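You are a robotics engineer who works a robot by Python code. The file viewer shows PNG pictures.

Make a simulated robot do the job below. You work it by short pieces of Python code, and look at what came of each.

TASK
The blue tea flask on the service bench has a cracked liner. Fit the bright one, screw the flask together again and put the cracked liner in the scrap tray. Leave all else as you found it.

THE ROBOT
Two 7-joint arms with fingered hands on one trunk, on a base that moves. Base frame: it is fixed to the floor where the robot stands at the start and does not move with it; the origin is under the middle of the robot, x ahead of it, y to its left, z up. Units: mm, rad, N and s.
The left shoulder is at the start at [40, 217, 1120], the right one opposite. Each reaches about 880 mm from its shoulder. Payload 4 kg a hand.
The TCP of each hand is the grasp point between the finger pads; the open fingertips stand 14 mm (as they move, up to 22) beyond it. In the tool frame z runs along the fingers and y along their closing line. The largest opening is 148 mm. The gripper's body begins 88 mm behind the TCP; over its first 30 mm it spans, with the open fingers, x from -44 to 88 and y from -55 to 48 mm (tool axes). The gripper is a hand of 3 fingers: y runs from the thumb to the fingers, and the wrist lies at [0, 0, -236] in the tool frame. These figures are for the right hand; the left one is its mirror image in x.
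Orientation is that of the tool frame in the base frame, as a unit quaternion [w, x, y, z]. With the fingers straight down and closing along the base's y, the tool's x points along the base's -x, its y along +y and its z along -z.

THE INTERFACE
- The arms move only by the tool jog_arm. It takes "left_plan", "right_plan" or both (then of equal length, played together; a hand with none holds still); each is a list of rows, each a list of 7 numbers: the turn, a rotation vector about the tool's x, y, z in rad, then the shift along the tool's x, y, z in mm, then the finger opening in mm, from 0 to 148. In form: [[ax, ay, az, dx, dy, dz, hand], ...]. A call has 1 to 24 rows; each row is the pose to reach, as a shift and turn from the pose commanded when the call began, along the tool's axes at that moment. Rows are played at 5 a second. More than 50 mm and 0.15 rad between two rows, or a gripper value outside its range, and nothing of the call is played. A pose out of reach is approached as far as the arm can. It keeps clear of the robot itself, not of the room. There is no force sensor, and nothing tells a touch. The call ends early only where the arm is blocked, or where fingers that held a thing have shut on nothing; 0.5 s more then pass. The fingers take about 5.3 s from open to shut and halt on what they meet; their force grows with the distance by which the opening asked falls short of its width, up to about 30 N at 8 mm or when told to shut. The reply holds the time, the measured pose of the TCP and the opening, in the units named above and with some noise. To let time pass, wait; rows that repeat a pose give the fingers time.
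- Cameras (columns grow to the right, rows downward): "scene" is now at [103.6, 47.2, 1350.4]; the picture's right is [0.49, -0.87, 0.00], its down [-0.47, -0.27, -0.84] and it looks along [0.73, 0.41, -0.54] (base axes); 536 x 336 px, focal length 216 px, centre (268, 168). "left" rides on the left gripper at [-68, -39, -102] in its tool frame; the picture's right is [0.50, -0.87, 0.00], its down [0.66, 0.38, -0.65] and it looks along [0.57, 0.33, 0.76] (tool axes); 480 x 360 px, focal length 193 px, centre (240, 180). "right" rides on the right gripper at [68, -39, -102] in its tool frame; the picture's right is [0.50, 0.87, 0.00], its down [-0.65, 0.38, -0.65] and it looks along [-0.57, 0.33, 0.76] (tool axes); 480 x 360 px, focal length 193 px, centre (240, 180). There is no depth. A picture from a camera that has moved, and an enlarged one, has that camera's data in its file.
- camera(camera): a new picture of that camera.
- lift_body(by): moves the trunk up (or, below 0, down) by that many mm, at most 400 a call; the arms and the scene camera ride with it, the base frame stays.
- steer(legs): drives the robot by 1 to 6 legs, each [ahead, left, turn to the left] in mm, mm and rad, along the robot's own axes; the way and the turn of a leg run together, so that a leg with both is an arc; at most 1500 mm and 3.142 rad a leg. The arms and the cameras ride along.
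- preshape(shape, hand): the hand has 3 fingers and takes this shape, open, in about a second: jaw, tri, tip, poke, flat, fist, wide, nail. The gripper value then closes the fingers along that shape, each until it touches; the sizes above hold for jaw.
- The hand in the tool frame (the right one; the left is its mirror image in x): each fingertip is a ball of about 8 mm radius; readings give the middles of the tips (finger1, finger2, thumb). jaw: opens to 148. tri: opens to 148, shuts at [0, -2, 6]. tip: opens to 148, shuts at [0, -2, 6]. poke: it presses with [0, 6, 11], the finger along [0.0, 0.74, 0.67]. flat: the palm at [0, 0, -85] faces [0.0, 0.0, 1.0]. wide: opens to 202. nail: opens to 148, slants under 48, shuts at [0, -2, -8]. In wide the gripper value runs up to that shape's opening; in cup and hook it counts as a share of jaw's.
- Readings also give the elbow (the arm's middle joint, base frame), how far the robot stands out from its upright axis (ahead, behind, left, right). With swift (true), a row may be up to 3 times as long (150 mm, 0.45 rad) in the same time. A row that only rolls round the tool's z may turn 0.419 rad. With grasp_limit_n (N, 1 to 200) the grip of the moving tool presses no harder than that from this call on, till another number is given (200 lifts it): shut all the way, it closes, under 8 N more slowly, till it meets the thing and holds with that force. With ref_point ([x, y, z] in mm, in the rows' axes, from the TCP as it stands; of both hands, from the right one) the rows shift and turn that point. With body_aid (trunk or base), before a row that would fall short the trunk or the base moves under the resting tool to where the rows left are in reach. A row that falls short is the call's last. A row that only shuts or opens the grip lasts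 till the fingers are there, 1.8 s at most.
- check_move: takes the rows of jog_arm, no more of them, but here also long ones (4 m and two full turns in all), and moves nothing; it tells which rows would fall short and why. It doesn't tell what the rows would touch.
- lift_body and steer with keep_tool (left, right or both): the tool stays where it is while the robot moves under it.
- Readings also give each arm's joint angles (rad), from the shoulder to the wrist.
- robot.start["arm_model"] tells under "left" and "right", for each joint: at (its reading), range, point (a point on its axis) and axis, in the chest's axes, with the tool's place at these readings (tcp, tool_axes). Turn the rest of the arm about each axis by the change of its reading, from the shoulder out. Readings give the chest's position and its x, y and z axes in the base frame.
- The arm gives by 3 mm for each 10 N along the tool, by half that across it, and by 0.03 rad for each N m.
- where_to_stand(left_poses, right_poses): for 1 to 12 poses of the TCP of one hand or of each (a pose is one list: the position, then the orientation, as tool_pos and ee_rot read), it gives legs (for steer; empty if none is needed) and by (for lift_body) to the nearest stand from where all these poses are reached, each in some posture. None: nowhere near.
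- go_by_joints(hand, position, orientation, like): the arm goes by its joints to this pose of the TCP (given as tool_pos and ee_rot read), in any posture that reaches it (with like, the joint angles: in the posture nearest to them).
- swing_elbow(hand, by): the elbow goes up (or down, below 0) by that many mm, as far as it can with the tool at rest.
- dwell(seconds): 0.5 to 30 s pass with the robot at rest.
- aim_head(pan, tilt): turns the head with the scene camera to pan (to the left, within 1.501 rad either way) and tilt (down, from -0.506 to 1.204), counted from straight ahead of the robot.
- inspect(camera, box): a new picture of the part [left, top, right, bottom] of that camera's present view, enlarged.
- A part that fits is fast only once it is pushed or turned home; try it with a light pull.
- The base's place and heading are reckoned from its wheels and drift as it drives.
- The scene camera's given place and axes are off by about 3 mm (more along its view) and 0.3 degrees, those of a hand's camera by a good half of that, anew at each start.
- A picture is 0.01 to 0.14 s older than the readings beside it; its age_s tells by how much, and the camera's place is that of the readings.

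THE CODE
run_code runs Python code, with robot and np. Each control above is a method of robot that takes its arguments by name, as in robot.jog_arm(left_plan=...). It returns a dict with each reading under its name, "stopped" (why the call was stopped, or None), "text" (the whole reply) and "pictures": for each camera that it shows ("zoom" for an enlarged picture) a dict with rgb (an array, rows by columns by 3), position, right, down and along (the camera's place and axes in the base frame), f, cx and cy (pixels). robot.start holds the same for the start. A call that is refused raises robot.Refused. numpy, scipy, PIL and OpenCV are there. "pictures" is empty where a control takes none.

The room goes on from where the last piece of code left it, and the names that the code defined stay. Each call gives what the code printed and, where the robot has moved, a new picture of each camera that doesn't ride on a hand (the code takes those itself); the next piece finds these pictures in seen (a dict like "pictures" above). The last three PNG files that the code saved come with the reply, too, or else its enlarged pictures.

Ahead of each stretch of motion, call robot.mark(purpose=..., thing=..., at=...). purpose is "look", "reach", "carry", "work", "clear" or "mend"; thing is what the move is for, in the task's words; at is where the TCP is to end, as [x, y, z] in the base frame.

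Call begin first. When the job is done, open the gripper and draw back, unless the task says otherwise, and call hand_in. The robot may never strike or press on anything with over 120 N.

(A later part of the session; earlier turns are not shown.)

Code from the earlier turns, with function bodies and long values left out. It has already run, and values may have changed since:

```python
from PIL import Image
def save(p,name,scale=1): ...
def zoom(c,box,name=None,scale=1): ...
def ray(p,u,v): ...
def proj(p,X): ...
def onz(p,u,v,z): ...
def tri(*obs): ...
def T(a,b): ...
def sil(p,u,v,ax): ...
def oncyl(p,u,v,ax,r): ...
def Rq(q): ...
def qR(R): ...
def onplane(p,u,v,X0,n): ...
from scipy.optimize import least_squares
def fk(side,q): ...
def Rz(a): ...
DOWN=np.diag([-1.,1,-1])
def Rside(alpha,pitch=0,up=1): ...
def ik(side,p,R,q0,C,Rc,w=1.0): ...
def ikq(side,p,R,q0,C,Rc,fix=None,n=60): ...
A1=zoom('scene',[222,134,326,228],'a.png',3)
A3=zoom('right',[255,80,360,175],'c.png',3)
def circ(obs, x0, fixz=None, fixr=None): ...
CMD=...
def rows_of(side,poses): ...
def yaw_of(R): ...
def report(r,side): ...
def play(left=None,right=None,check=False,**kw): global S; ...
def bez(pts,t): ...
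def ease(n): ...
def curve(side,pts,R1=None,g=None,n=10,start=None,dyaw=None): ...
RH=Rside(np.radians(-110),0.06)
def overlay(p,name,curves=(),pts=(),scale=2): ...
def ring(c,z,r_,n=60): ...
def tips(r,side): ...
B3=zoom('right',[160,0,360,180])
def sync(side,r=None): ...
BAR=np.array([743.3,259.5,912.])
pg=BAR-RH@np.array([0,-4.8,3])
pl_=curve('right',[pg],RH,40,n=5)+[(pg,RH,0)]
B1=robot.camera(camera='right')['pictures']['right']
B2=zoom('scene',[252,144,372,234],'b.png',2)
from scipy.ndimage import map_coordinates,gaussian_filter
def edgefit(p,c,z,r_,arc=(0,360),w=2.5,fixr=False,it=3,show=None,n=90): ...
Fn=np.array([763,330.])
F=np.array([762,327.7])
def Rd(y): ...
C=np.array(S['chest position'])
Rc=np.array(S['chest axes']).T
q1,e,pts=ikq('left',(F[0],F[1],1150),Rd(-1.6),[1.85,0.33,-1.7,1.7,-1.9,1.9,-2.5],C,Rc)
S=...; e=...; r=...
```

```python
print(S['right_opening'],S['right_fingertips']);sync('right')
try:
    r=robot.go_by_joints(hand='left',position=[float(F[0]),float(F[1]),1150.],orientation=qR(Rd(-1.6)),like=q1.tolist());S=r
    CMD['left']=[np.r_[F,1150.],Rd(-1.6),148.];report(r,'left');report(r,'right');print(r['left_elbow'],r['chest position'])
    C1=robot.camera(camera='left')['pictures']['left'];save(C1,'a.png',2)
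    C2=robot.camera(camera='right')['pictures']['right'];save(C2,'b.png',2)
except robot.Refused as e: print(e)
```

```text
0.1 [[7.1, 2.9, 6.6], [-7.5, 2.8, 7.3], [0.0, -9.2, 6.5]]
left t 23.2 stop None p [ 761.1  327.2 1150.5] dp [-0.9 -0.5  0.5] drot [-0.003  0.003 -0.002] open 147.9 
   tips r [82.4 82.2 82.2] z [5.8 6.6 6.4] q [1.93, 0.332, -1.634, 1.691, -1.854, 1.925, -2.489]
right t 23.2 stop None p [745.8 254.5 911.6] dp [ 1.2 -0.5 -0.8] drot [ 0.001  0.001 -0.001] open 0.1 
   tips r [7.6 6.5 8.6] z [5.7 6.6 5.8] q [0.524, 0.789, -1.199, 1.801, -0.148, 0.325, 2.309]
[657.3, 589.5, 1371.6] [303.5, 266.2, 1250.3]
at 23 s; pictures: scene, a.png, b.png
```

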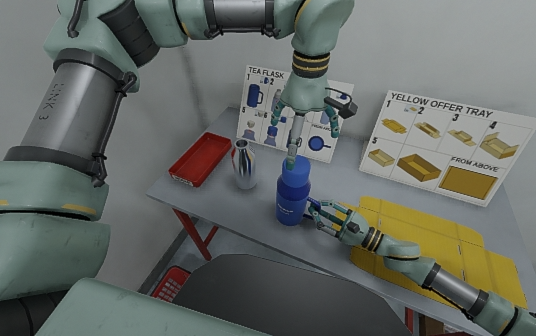

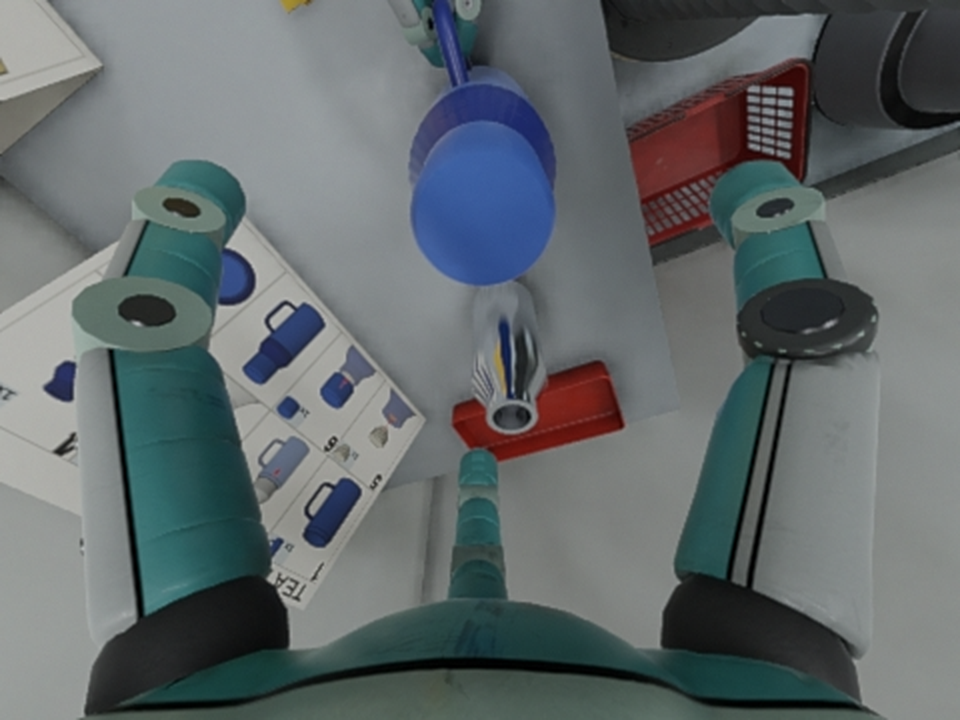

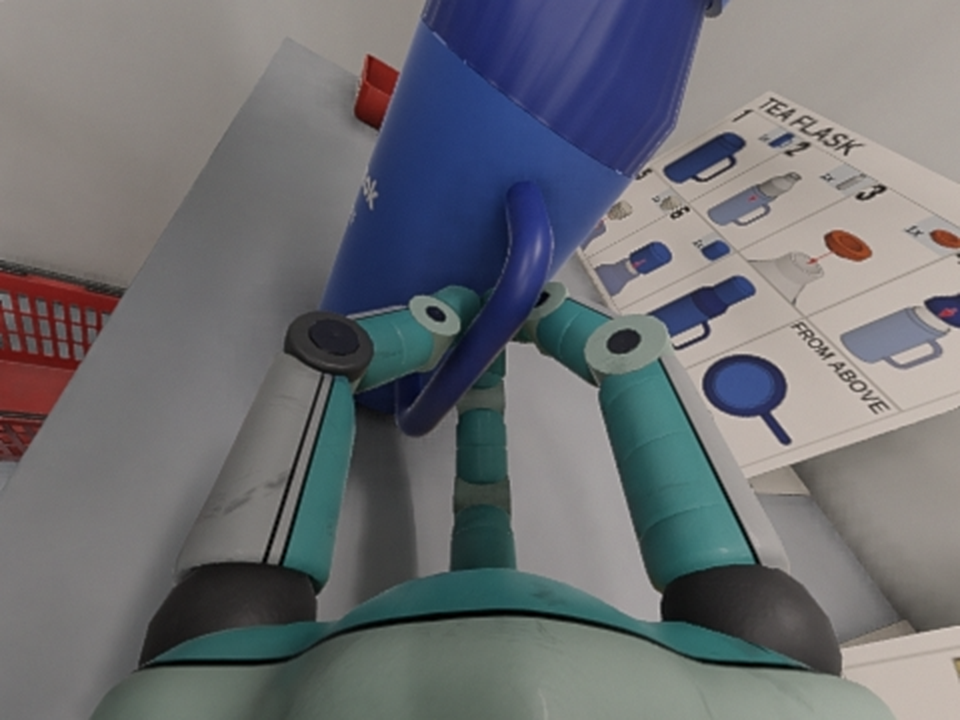

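```python
C3=zoom('left',[180,25,300,150],'a.png',3)
C4=zoom('left',[215,135,295,220],'b.png',3)
print(edgefit(C3,F,1067,31.6,show='c.png'),edgefit(C3,F,1069,31.6))
print('band',edgefit(C3,F,989,47,arc=(-200,-45)))
print('liner',edgefit(C4,(839,507),1019,17.5,w=2),edgefit(A1,(838,504),1019,17.5,w=2),edgefit(A3,(837,510),1019,17.5,w=2))
```

```text
(array([759.55, 325.17]), 31.55, 0.46) (array([759.91, 324.42]), 30.54, 0.42)
band (array([762.42, 330.61]), 49.95, 0.4)
liner (array([838.03, 506.35]), 17.86, 0.98) (array([836.77, 503.51]), 17.49, 0.88) (array([838.03, 510.43]), 17.71, 0.91)
at 23 s; pictures: a.png, b.png, c.png
```

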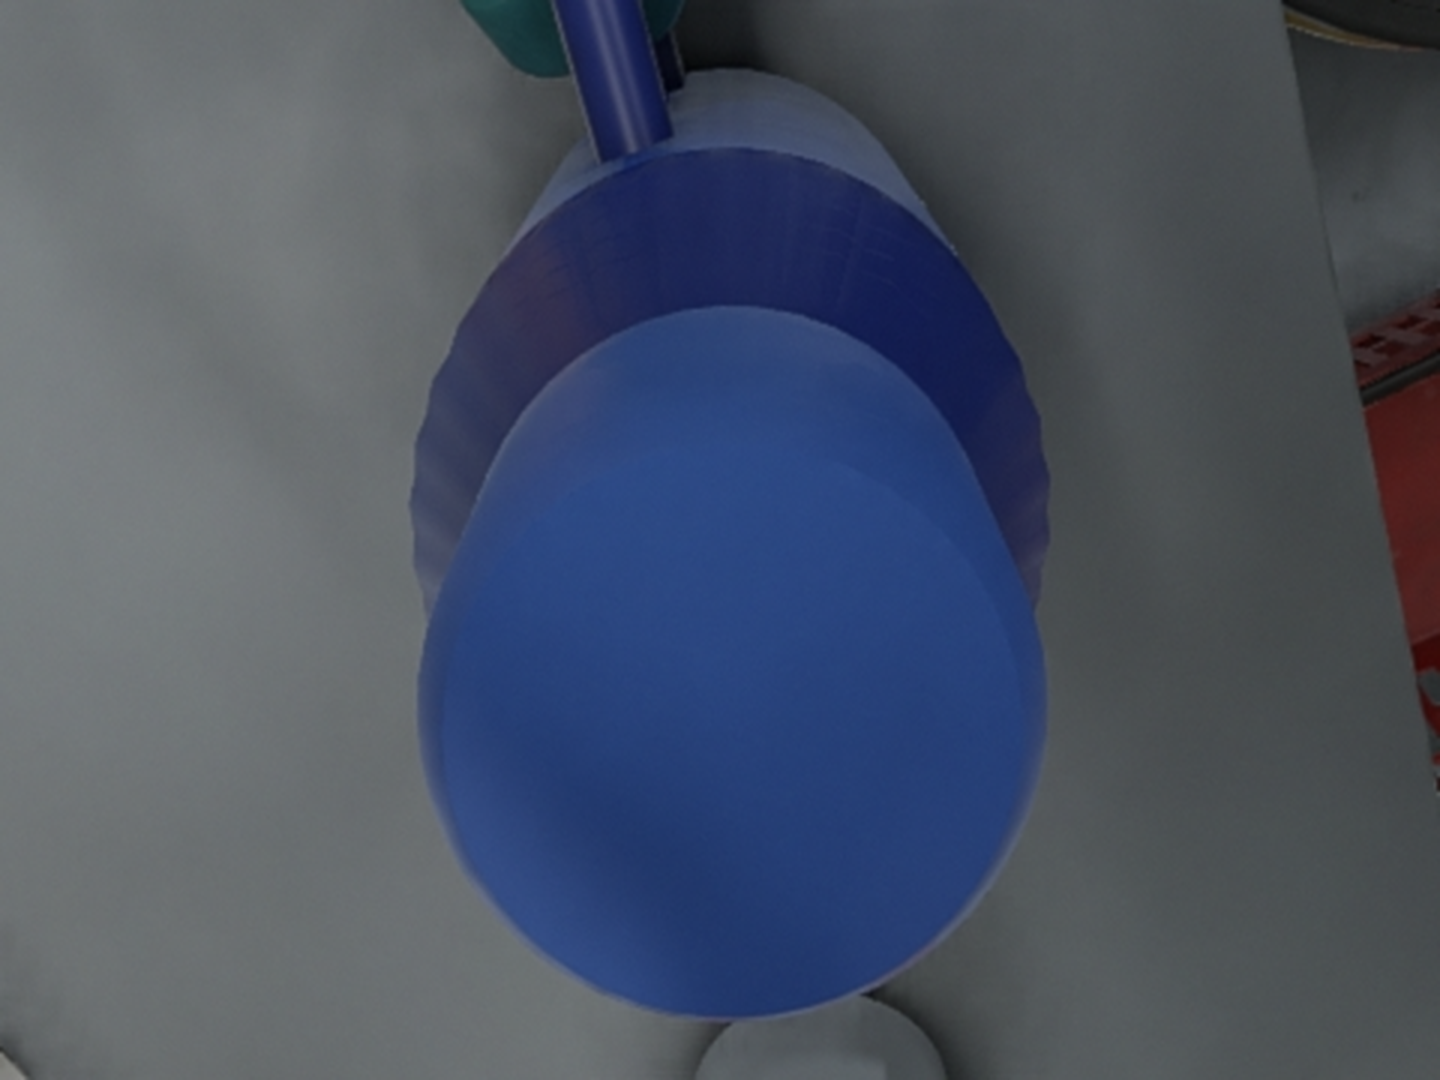

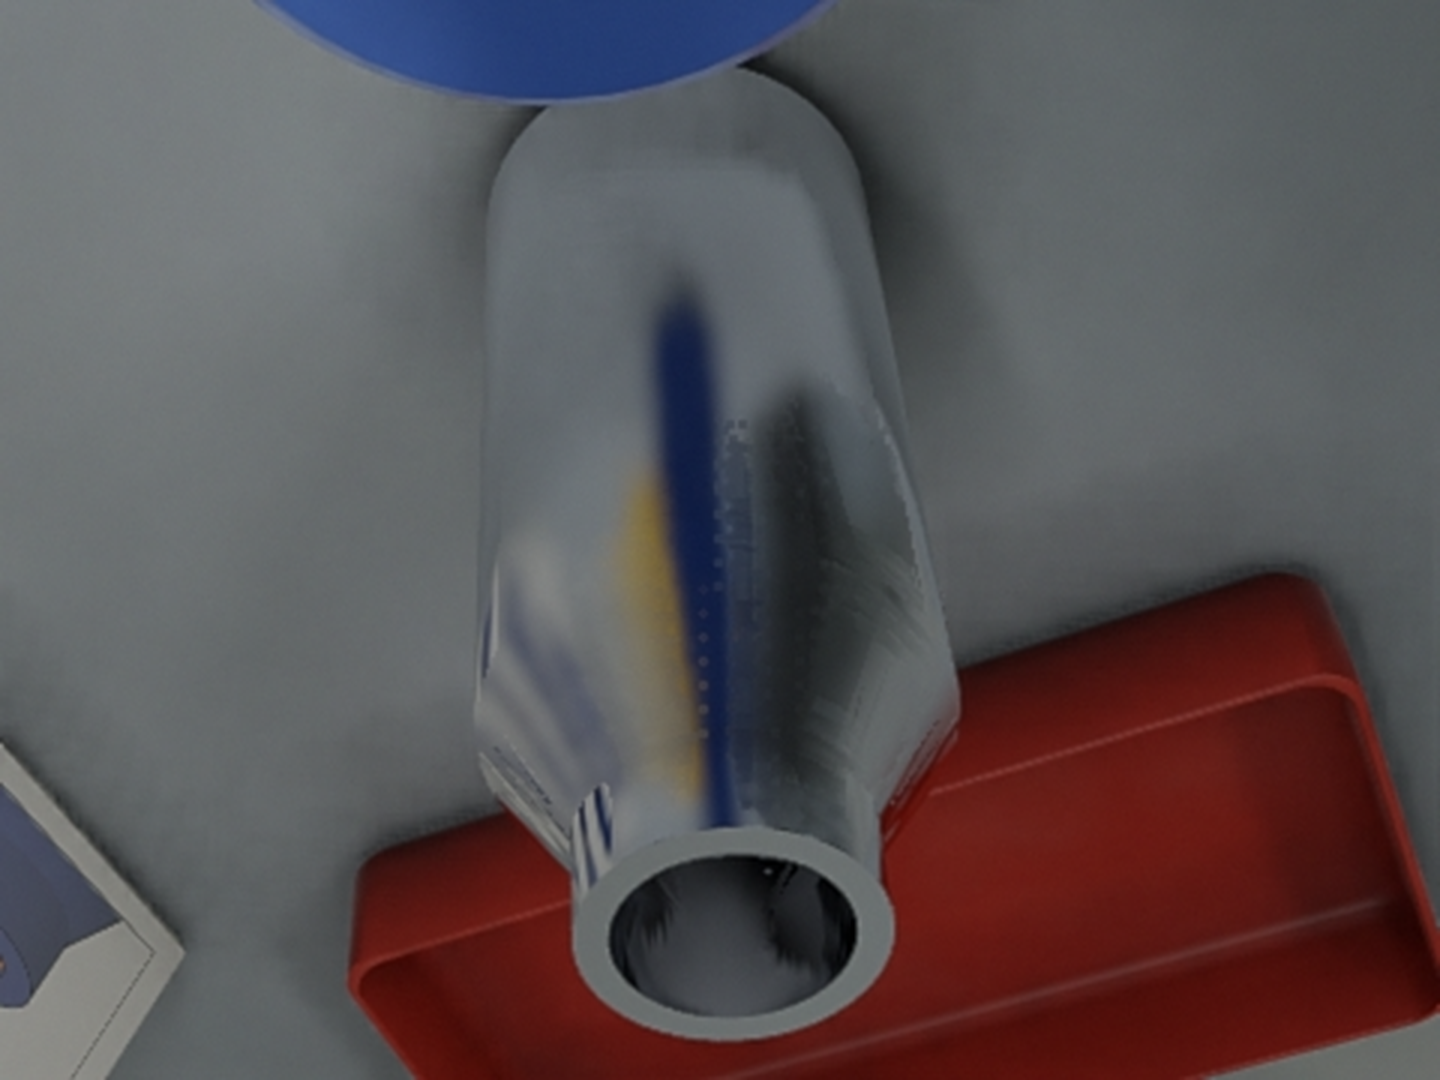

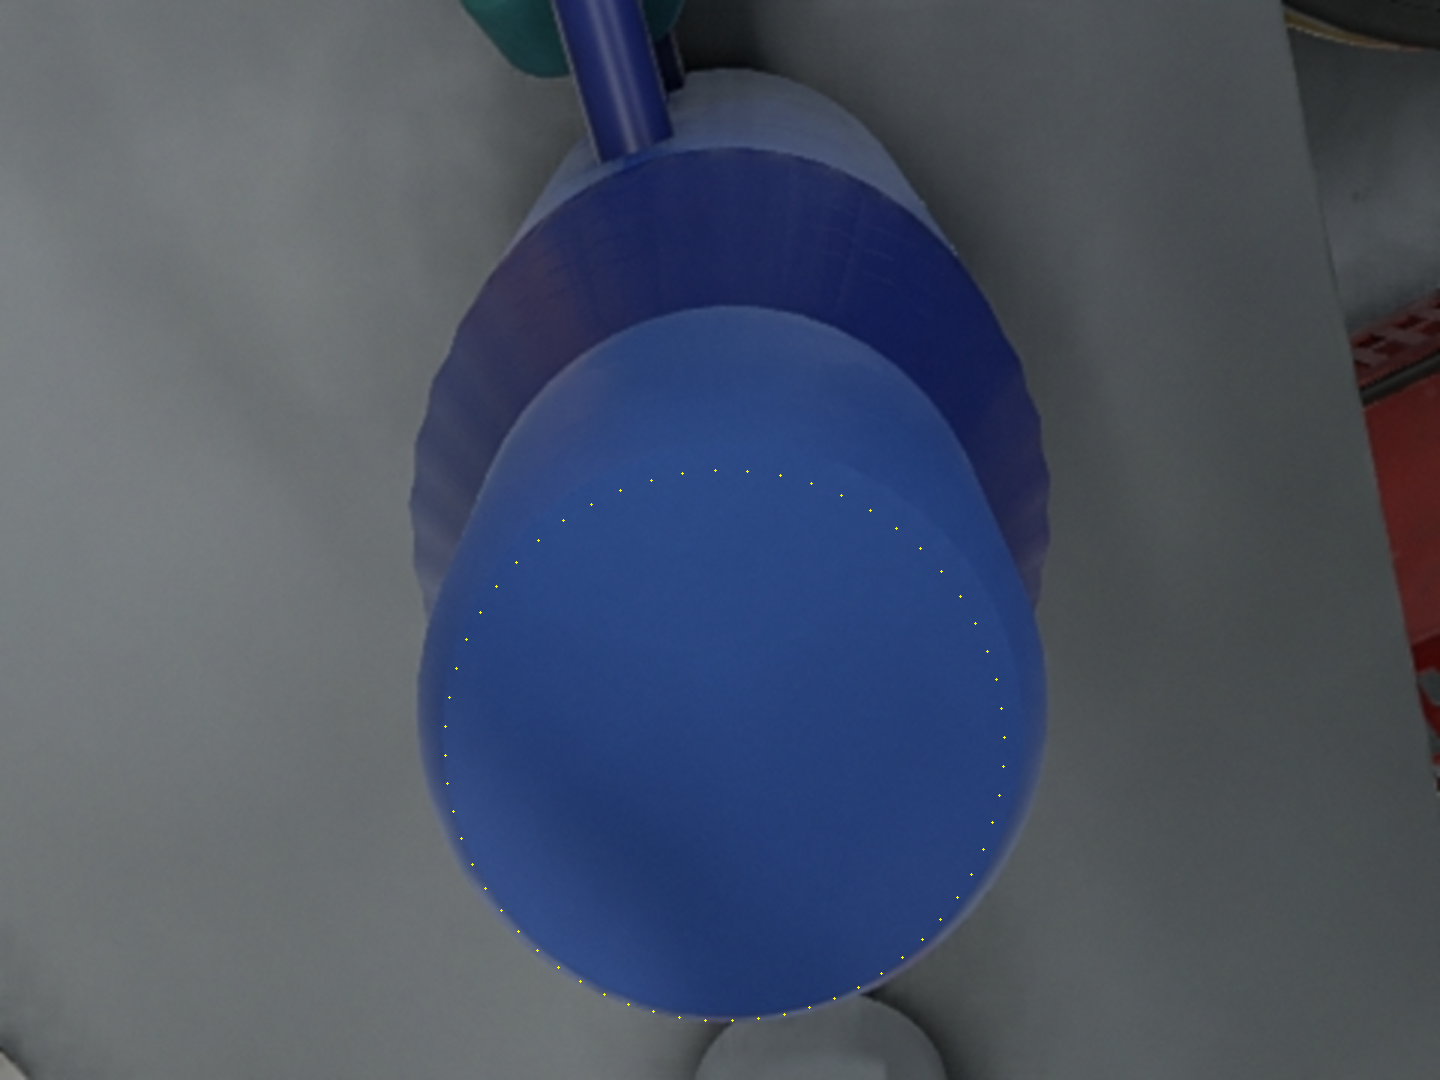

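```python
F=np.array([760.5,326.3])
pg=np.r_[F,1039.]
pl_=curve('left',[pg],None,88,n=10)+[(pg,Rd(-1.6),58)]
r=play(left=pl_,grasp_limit_n=22)
def held(r,side='left'):
    ft=np.array(r[side+'_fingertips']);A=2*(ft[1:,:2]-ft[0,:2]);b=(ft[1:,:2]**2).sum(1)-(ft[0,:2]**2).sum()
    c=np.linalg.solve(A,b);rr_=np.linalg.norm(ft[0,:2]-c)
    w=Rq(r[side+'_ee_rot'])@np.r_[c,ft[:,2].mean()]+r[side+'_tool_pos']
    return c.round(1),round(rr_-8,1),w.round(1)
print(held(r))
def look(box=(245,135,365,235)):
    global VL,VR,VS
    VL=robot.camera(camera='left')['pictures']['left'];save(VL,'a.png',2)
    VR=robot.camera(camera='right')['pictures']['right'];save(VR,'b.png',2)
    VS=zoom('scene',box,'c.png',2)
look();R_0=VR;L_0=VL
```

```text
left t 27.8 stop None p [ 759.5  326.6 1038.6] dp [-1.   0.3 -0.4] drot [-0.003  0.003 -0.002] open 64.6 
   tips r [40.4 38.8 40.6] z [6.1 6.  4.9] q [1.733, 0.34, -1.707, 1.782, -1.981, 1.751, -2.332]
(array([-1. , -0.7]), np.float64(31.9), array([ 758.7,  325.7, 1032.9]))
at 28 s; pictures: scene, a.png, b.png, c.png
```

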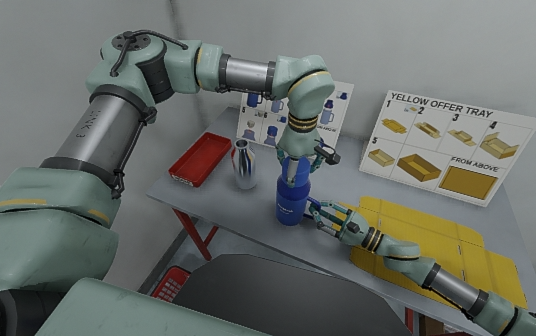

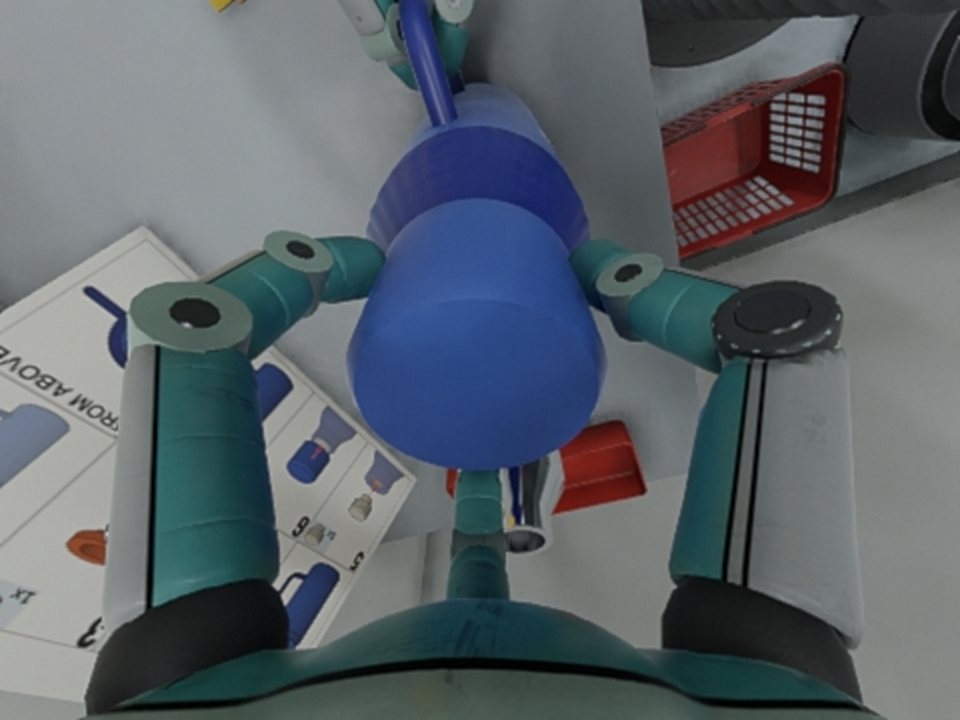

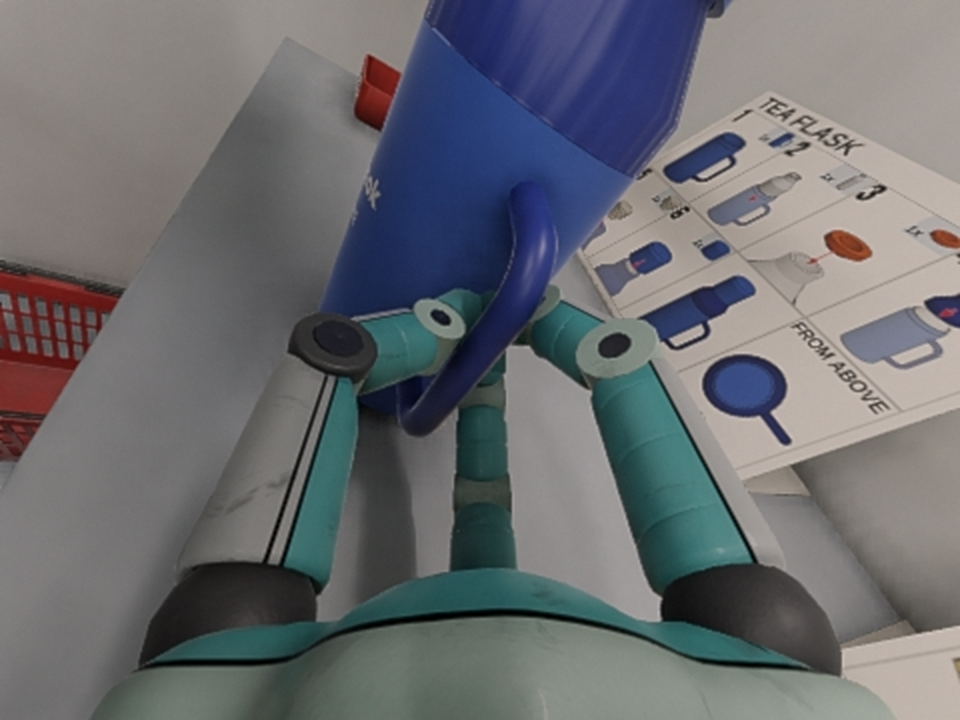

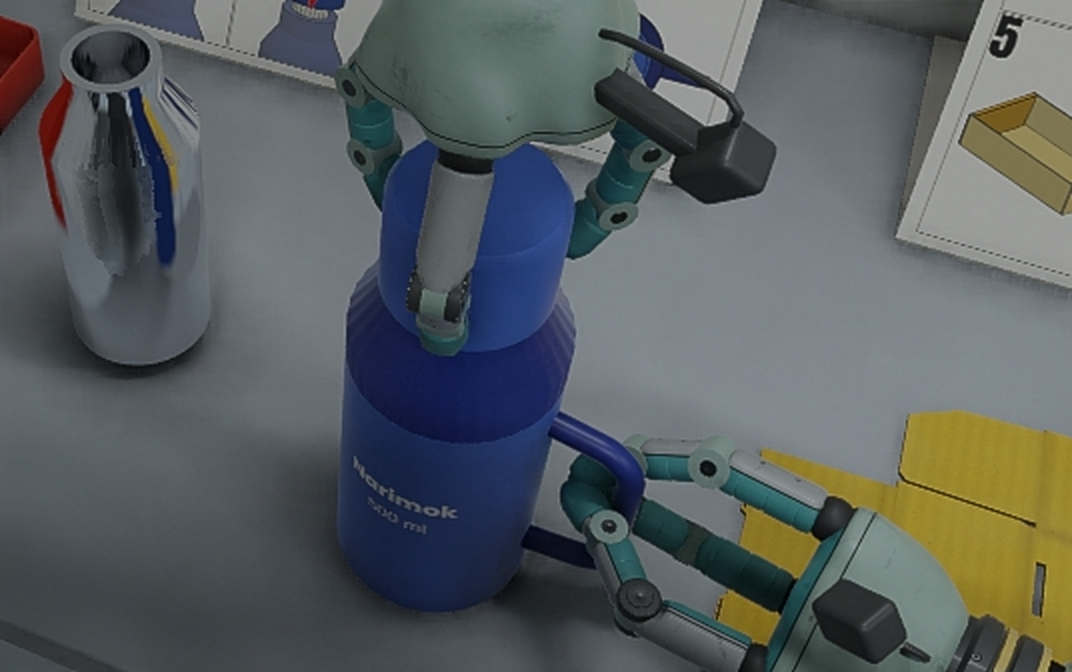

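```python
def turn(dy,dz=0,step=0.35,g=None,dxy=(0,0)):
    p0,R0,g0=CMD['left'];n=2
    while np.max(np.diff(np.r_[0,ease(n)]))*abs(dy)>step:n+=1
    return [(p0+np.r_[dxy,dz]*e,Rz(dy*e)@R0,g0 if g is None else g) for e in ease(n)]
RZ0=zoom('right',[200,0,380,110])
robot.mark(purpose='work',thing='cup of the blue tea flask (unscrew)',at=[F[0],F[1],1042])
r=play(left=turn(0.9,0.4,step=0.14));report(r,'right');print(held(r))
look();RZ1=zoom('right',[200,0,380,110])
Image.fromarray(np.hstack([RZ0['rgb'],RZ1['rgb']]).astype(np.uint8)).resize((1920,720),Image.LANCZOS).save('d.png')
```

```text
left t 30.0 stop None p [ 759.7  325.6 1040.2] dp [-0.8 -0.7  0.8] drot [ 0.004  0.005 -0.007] open 65.2 
   tips r [40.4 39.2 40.6] z [6.1 4.6 4.9] q [1.681, 0.339, -1.634, 1.775, -2.061, 1.85, -1.477]
right t 30.0 stop None p [746.1 254.8 911.6] dp [ 1.5 -0.2 -0.8] drot [ 0.001  0.001 -0.001] open 0.1 
   tips r [6.1 5.6 7.4] z [6.4 5.4 5.4] q [0.524, 0.787, -1.201, 1.801, -0.148, 0.323, 2.311]
(array([-0.7, -0.6]), np.float64(32.1), array([ 759.9,  324.7, 1035. ]))
at 30 s; pictures: scene, b.png, c.png, d.png
```

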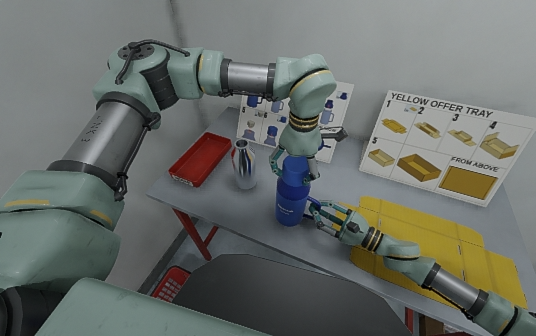

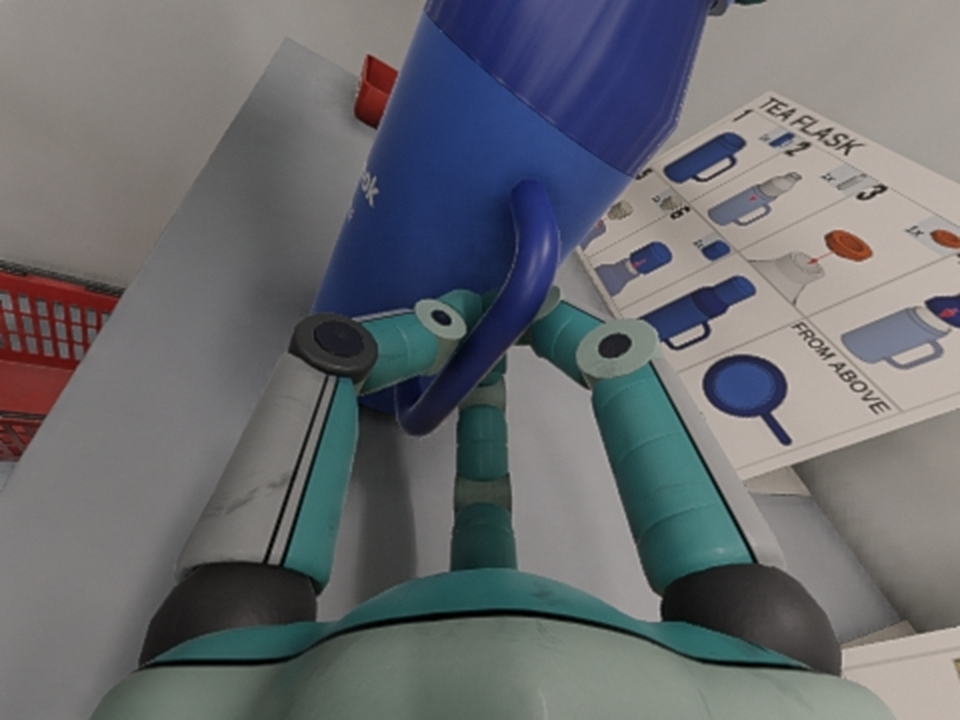

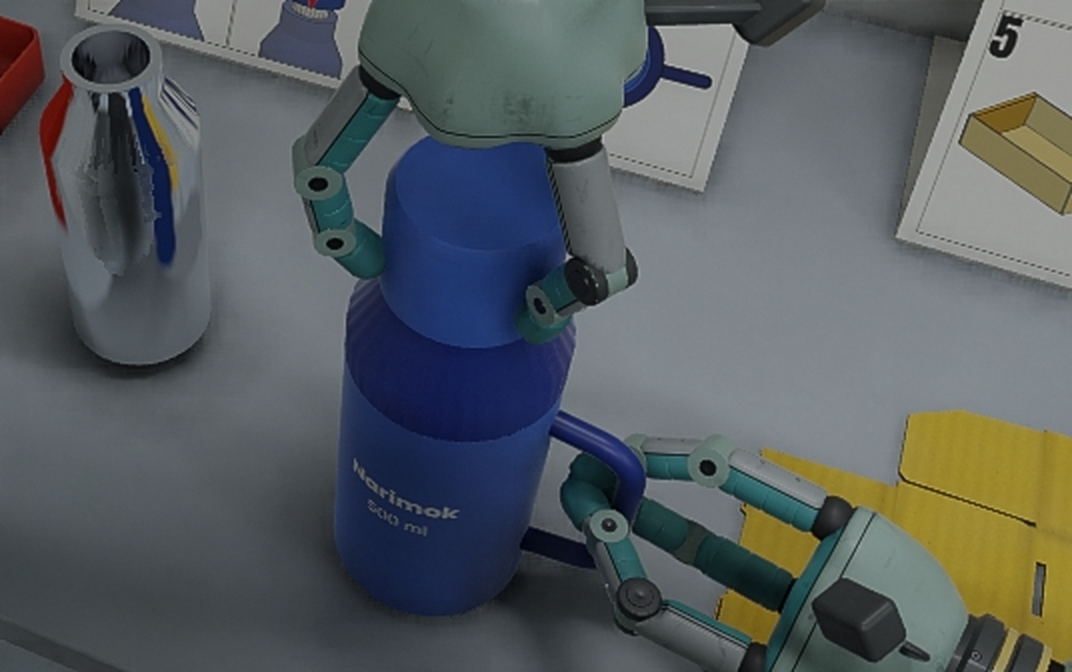

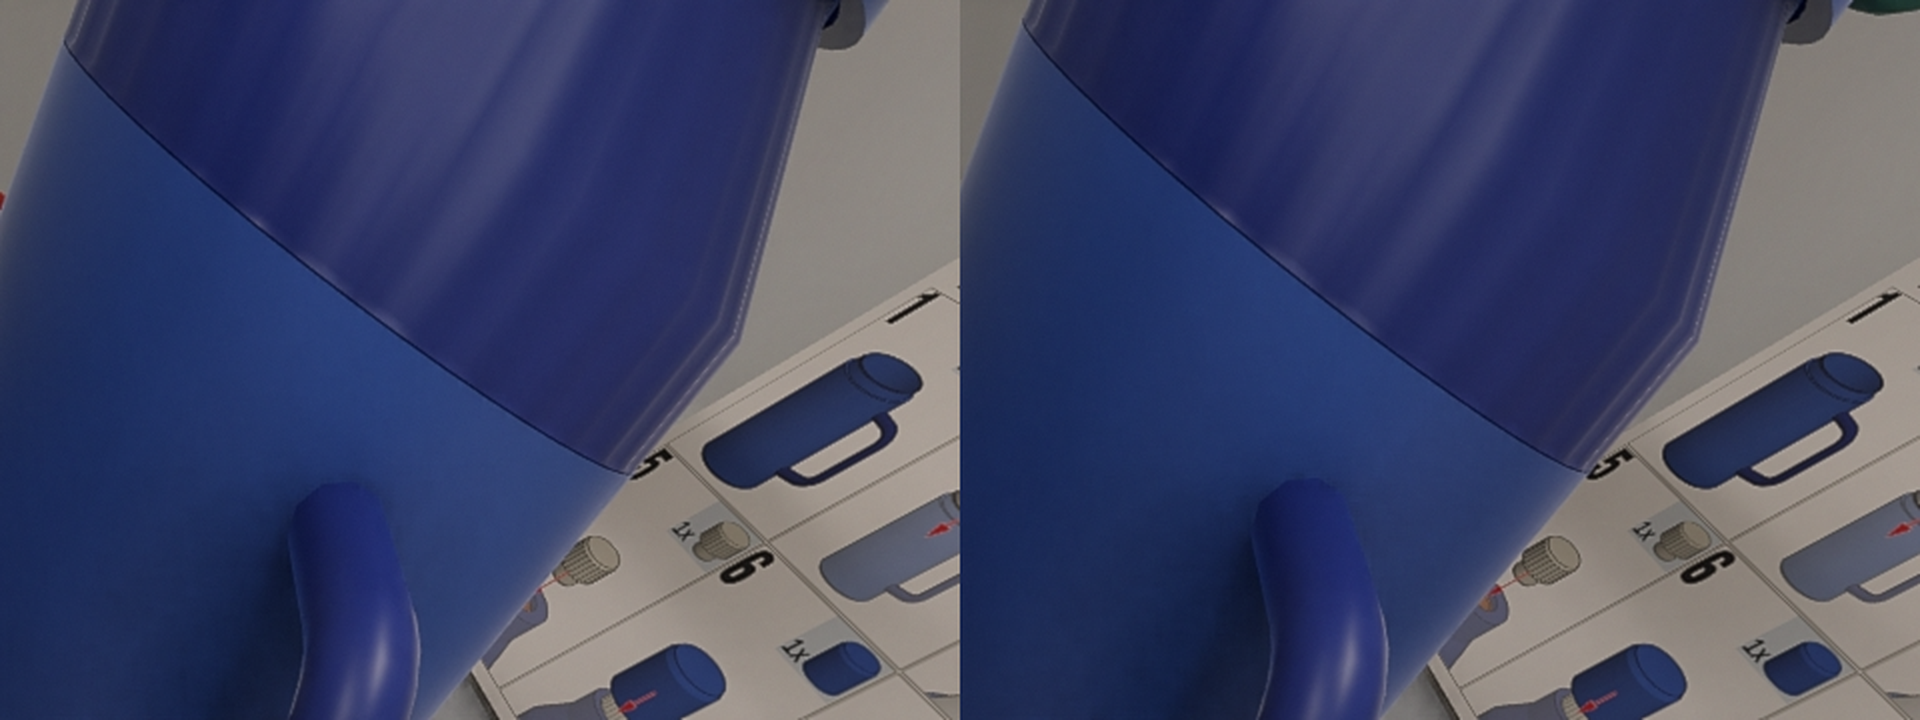

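```python
def rz(name='d.png',ref=None):
    global RZ1
    RZ1=zoom('right',[200,0,380,110])
    Image.fromarray(np.hstack([(ref or RZ0)['rgb'],RZ1['rgb']]).astype(np.uint8)).resize((1920,720),Image.LANCZOS).save(name)
try:
    r=play(left=turn(4.0,2.6,step=0.36));report(r,'right');print(held(r))
    look();rz()
except robot.Refused as e: print(e)
```

```text
left t 33.2 stop None p [ 761.3  325.7 1041.4] dp [ 0.8 -0.6 -0.6] drot [-0.003  0.008  0.002] open 65.1 
   tips r [40.4 39.  40.6] z [6.1 6.5 4.9] q [1.438, 0.321, -1.304, 1.778, -2.478, 2.283, 2.288]
right t 33.2 stop None p [746.2 254.8 911.6] dp [ 1.6 -0.2 -0.8] drot [ 0.002 -0.    -0.002] open 0.1 
   tips r [6.1 5.6 7.4] z [6.4 5.4 5.4] q [0.517, 0.782, -1.197, 1.789, -0.152, 0.333, 2.302]
(array([-0.8, -0.6]), np.float64(32.0), array([ 760.3,  326.2, 1035.6]))
at 33 s; pictures: scene, b.png, c.png, d.png
```

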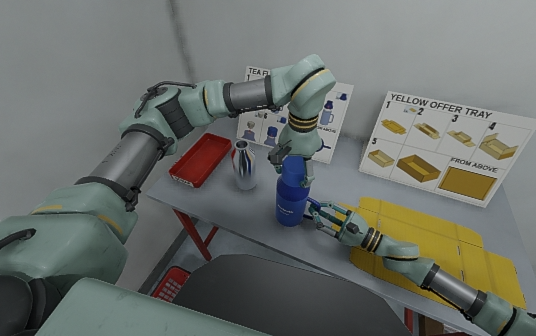

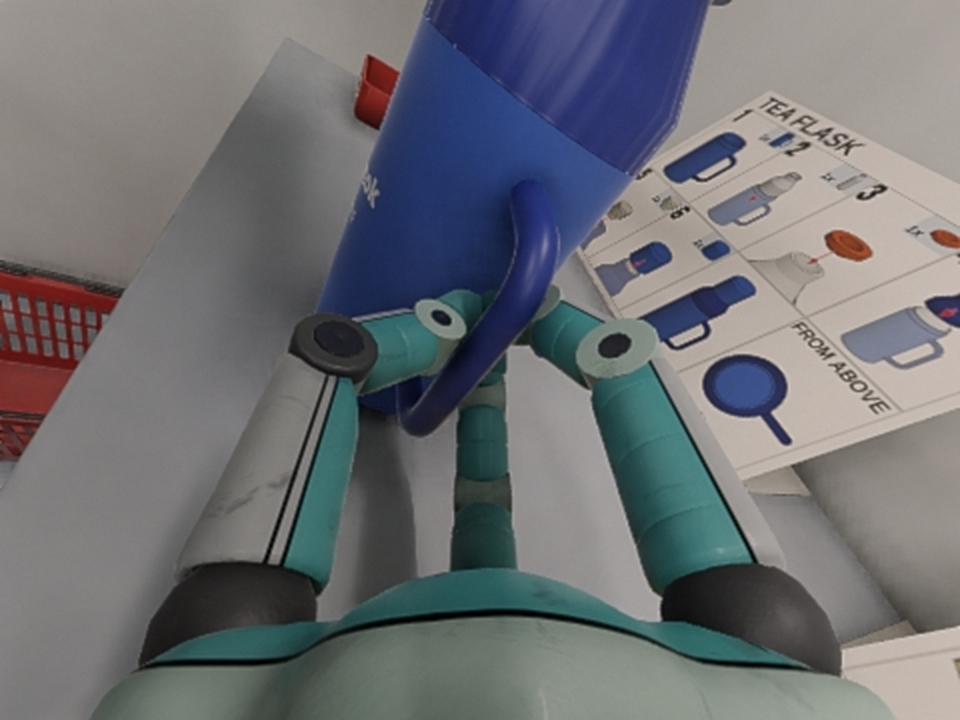

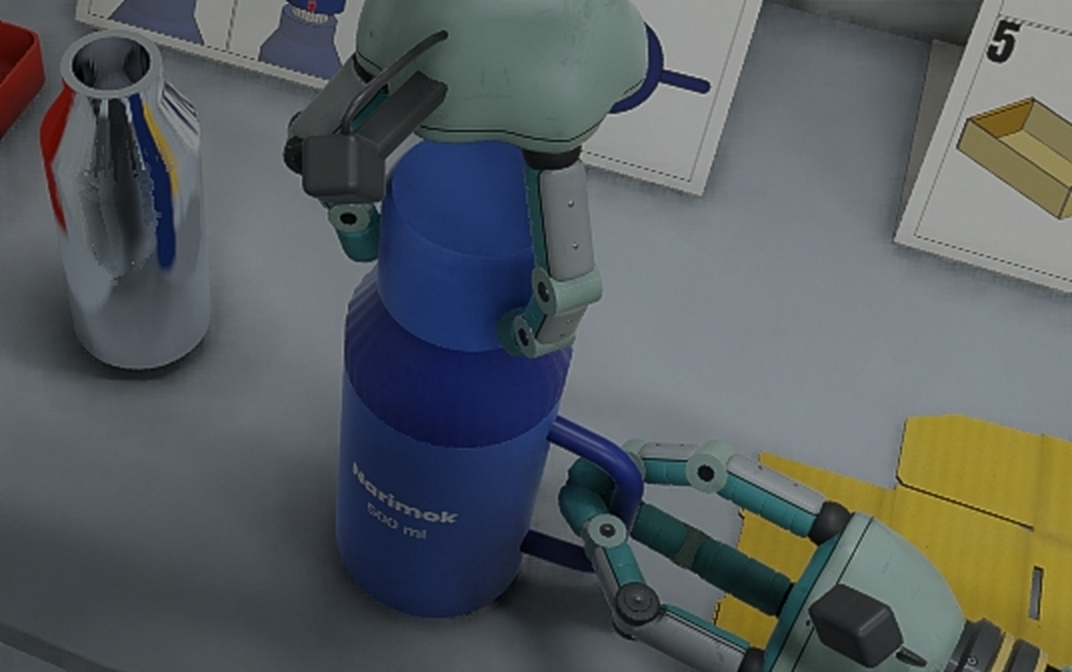

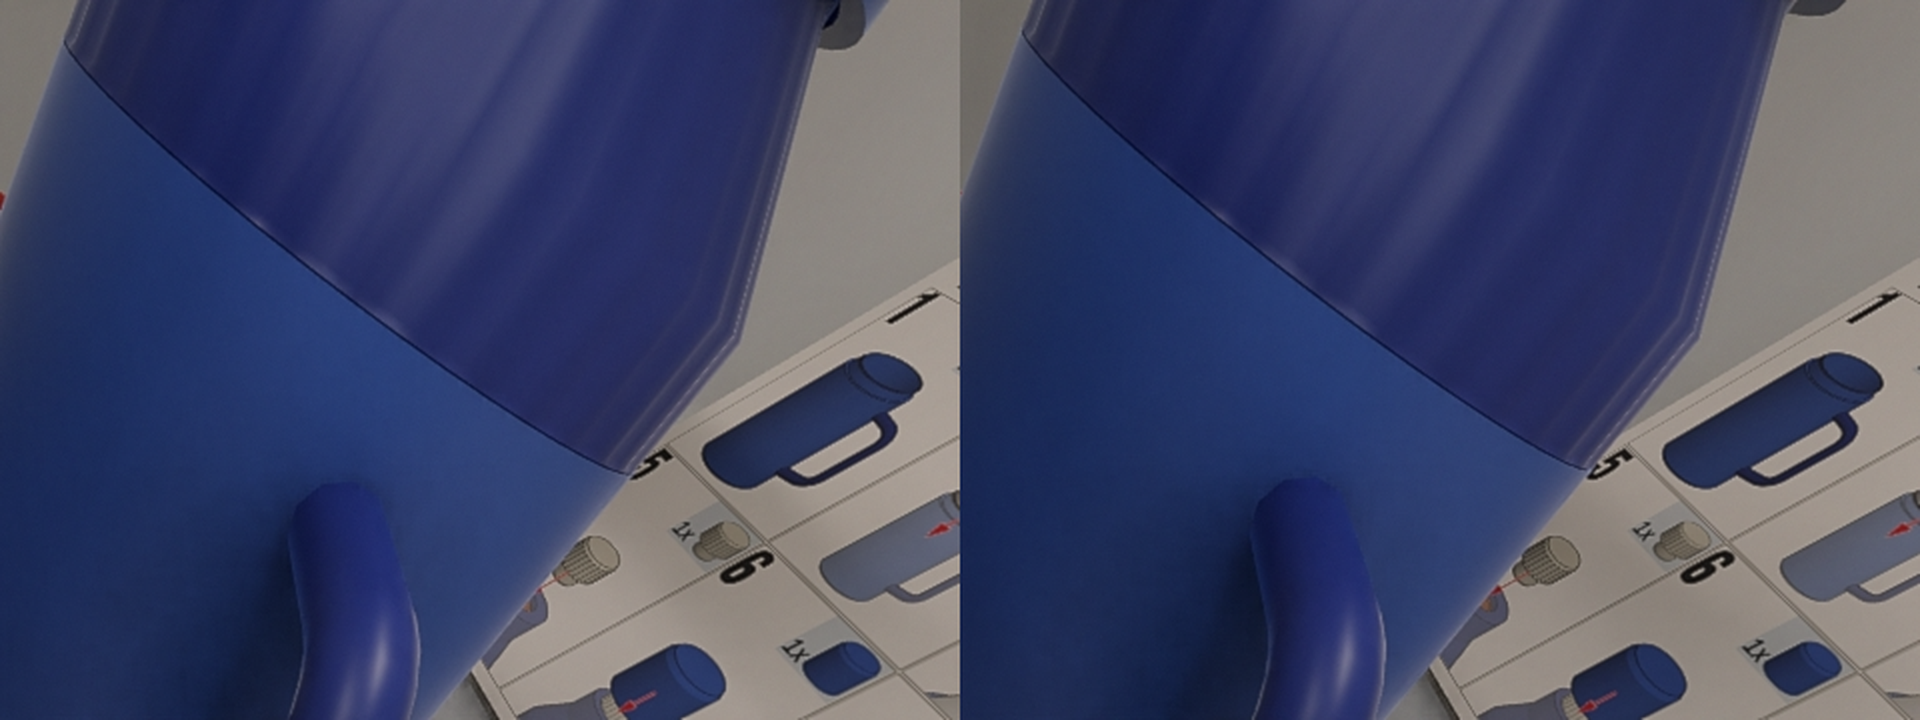

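```python
def mv(d,n=3,g=None,side='left',**kw): return curve(side,[CMD[side][0]+np.array(d,float)],None,g,n=n,**kw)
r=play(left=mv([0,0,5],2));report(r,'right');print(held(r))
look();rz()
```

```text
left t 34.1 stop None p [ 761.5  328.  1046.6] dp [ 1.   1.7 -0.4] drot [-0.     0.006 -0.   ] open 65.1 
   tips r [40.4 39.  40.6] z [6.1 6.5 4.9] q [1.447, 0.321, -1.302, 1.78, -2.475, 2.288, 2.288]
right t 34.1 stop None p [746.3 254.8 915.8] dp [ 1.7 -0.2  3.4] drot [ 0.003  0.    -0.001] open 0.1 
   tips r [6.1 5.6 7.4] z [6.4 5.4 5.4] q [0.518, 0.784, -1.197, 1.792, -0.152, 0.332, 2.304]
(array([-0.8, -0.6]), np.float64(32.0), array([ 760.6,  328.5, 1040.8]))
at 34 s; pictures: scene, b.png, c.png, d.png
```

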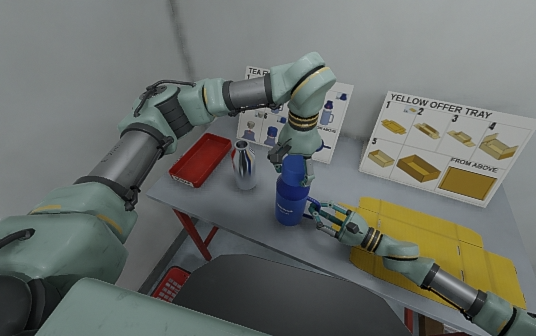

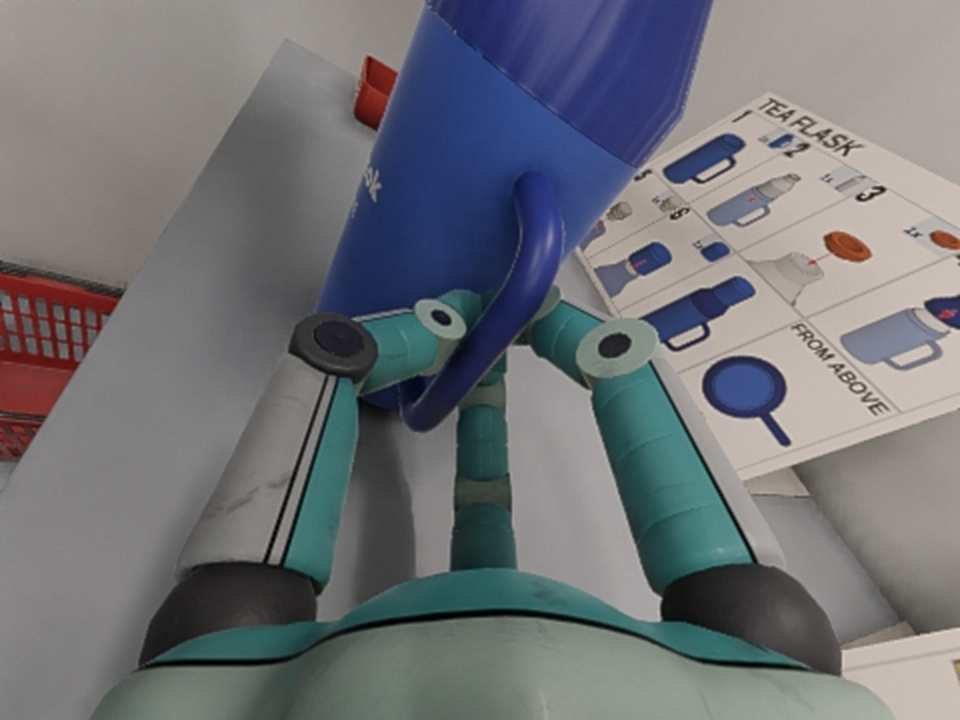

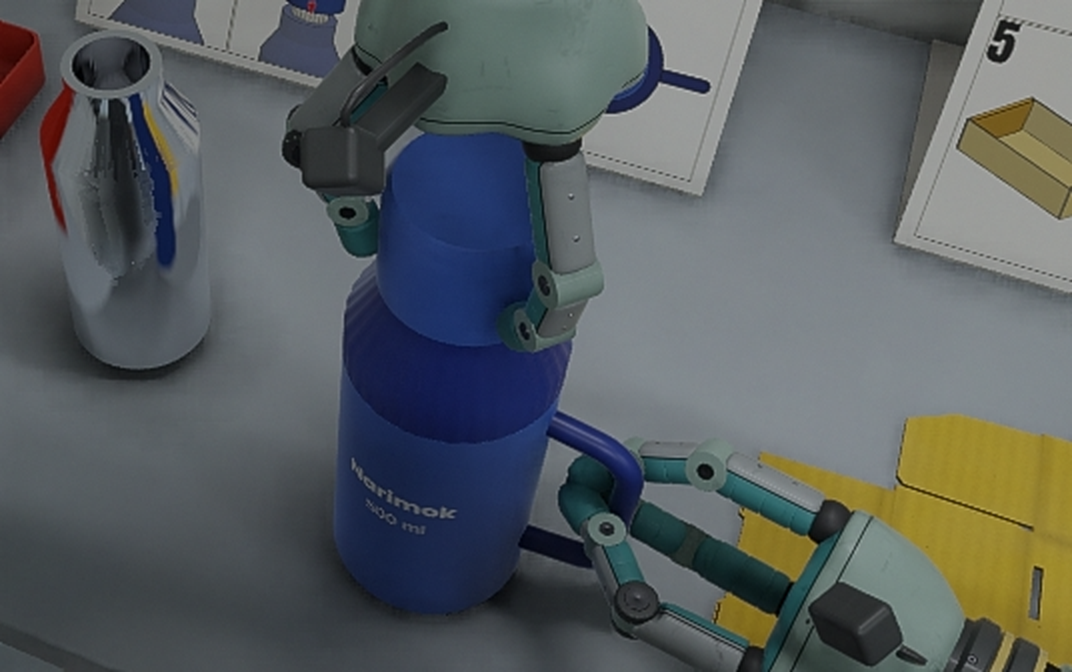

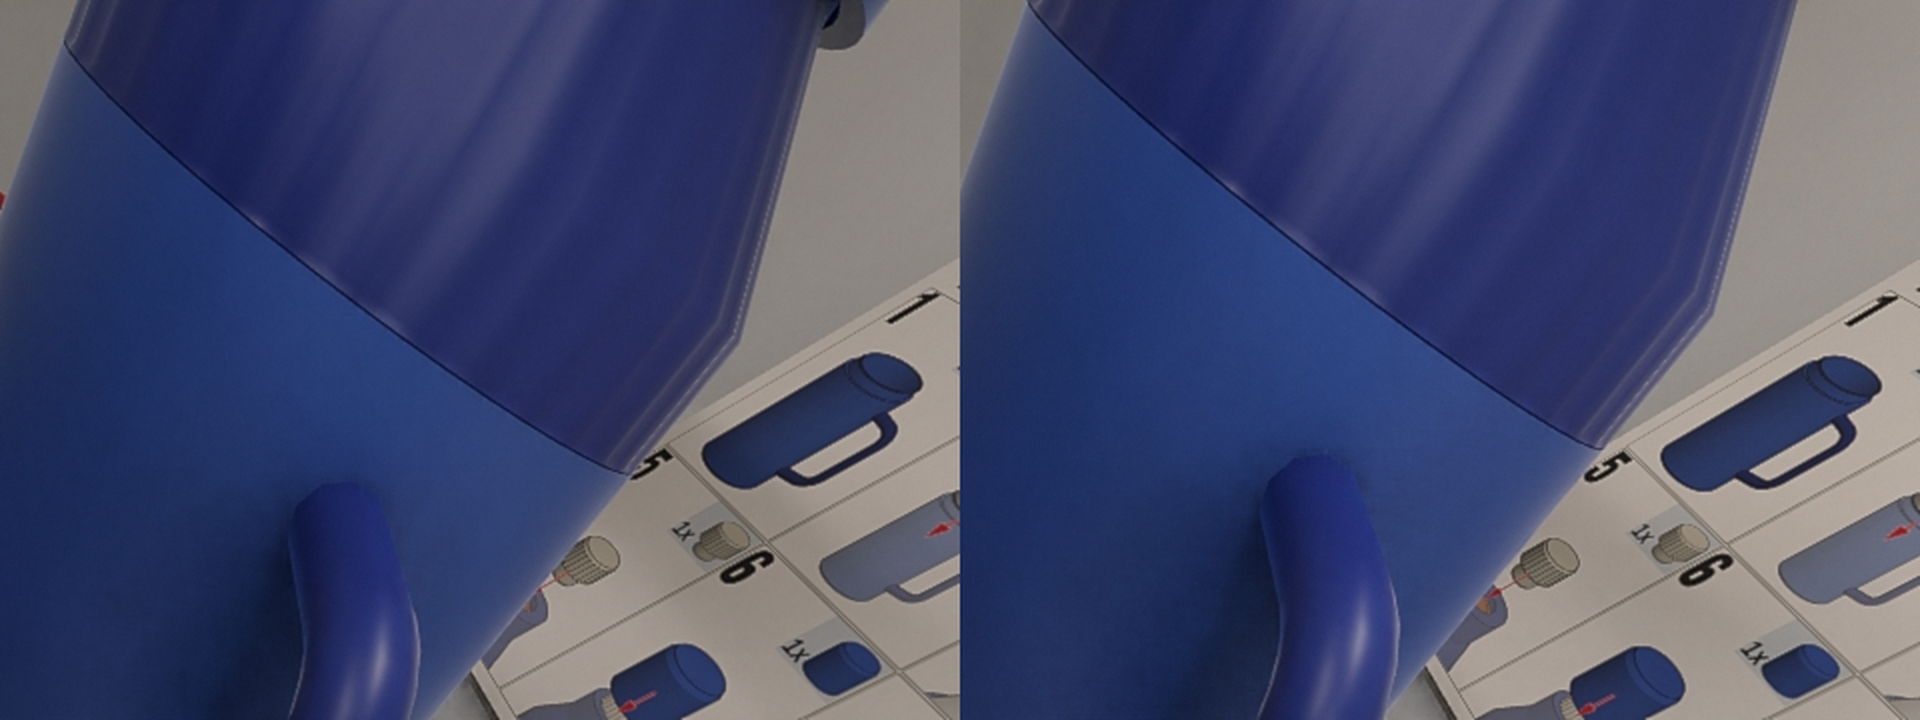

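```python
def turn(dy,dz=0,step=0.35,g=None,dxy=(0,0),start=None):
    p0,R0,g0=start or CMD['left'];n=2
    while np.max(np.diff(np.r_[0,ease(n)]))*abs(dy)>step:n+=1
    return [(p0+np.r_[dxy,dz]*e,Rz(dy*e)@R0,g0 if g is None else g) for e in ease(n)]
def grip(g,start=None):
    p0,R0,_=start or CMD['left'];return [(p0,R0,g)]
a=mv([0,0,-5],2);a+=grip(82,a[-1]);a+=turn(-5.0,0,step=0.41,start=a[-1]);a+=grip(58,a[-1])
r=play(left=a,grasp_limit_n=22);print(held(r))
if not r['stopped']:
    a=turn(5.0,3.2,step=0.38);a+=mv([0,0,5],2,start=a[-1])
    r=play(left=a);report(r,'right');print(held(r))
look();rz()
```

```text
left t 39.8 stop None p [ 760.5  327.  1043. ] dp [0.  0.7 1. ] drot [ 0.001 -0.002 -0.002] open 65.2 
   tips r [40.4 36.9 41. ] z [4.5 5.3 5.9] q [1.852, 0.314, -1.859, 1.782, -1.819, 1.587, -2.384]
(array([-2.1, -1.6]), np.float64(31.5), array([ 758.6,  325.2, 1037.8]))
left t 43.6 stop None p [ 760.5  325.6 1047.6] dp [ 0.  -0.7  0.6] drot [-0.     0.002  0.004] open 65.2 
   tips r [40.4 36.8 40.6] z [4.5 5.4 4.9] q [1.489, 0.326, -1.339, 1.78, -2.407, 2.236, 2.33]
right t 43.6 stop None p [745.8 253.5 912.7] dp [ 1.2 -1.5  0.3] drot [ 0.003  0.    -0.003] open 0.1 
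   tips r [6.1 5.6 7.4] z [6.4 5.4 5.4] q [0.524, 0.791, -1.199, 1.806, -0.147, 0.319, 2.313]
(array([-2.1, -1.4]), np.float64(31.3), array([ 758.2,  326.6, 1042.7]))
at 44 s; pictures: scene, b.png, c.png, d.png
```

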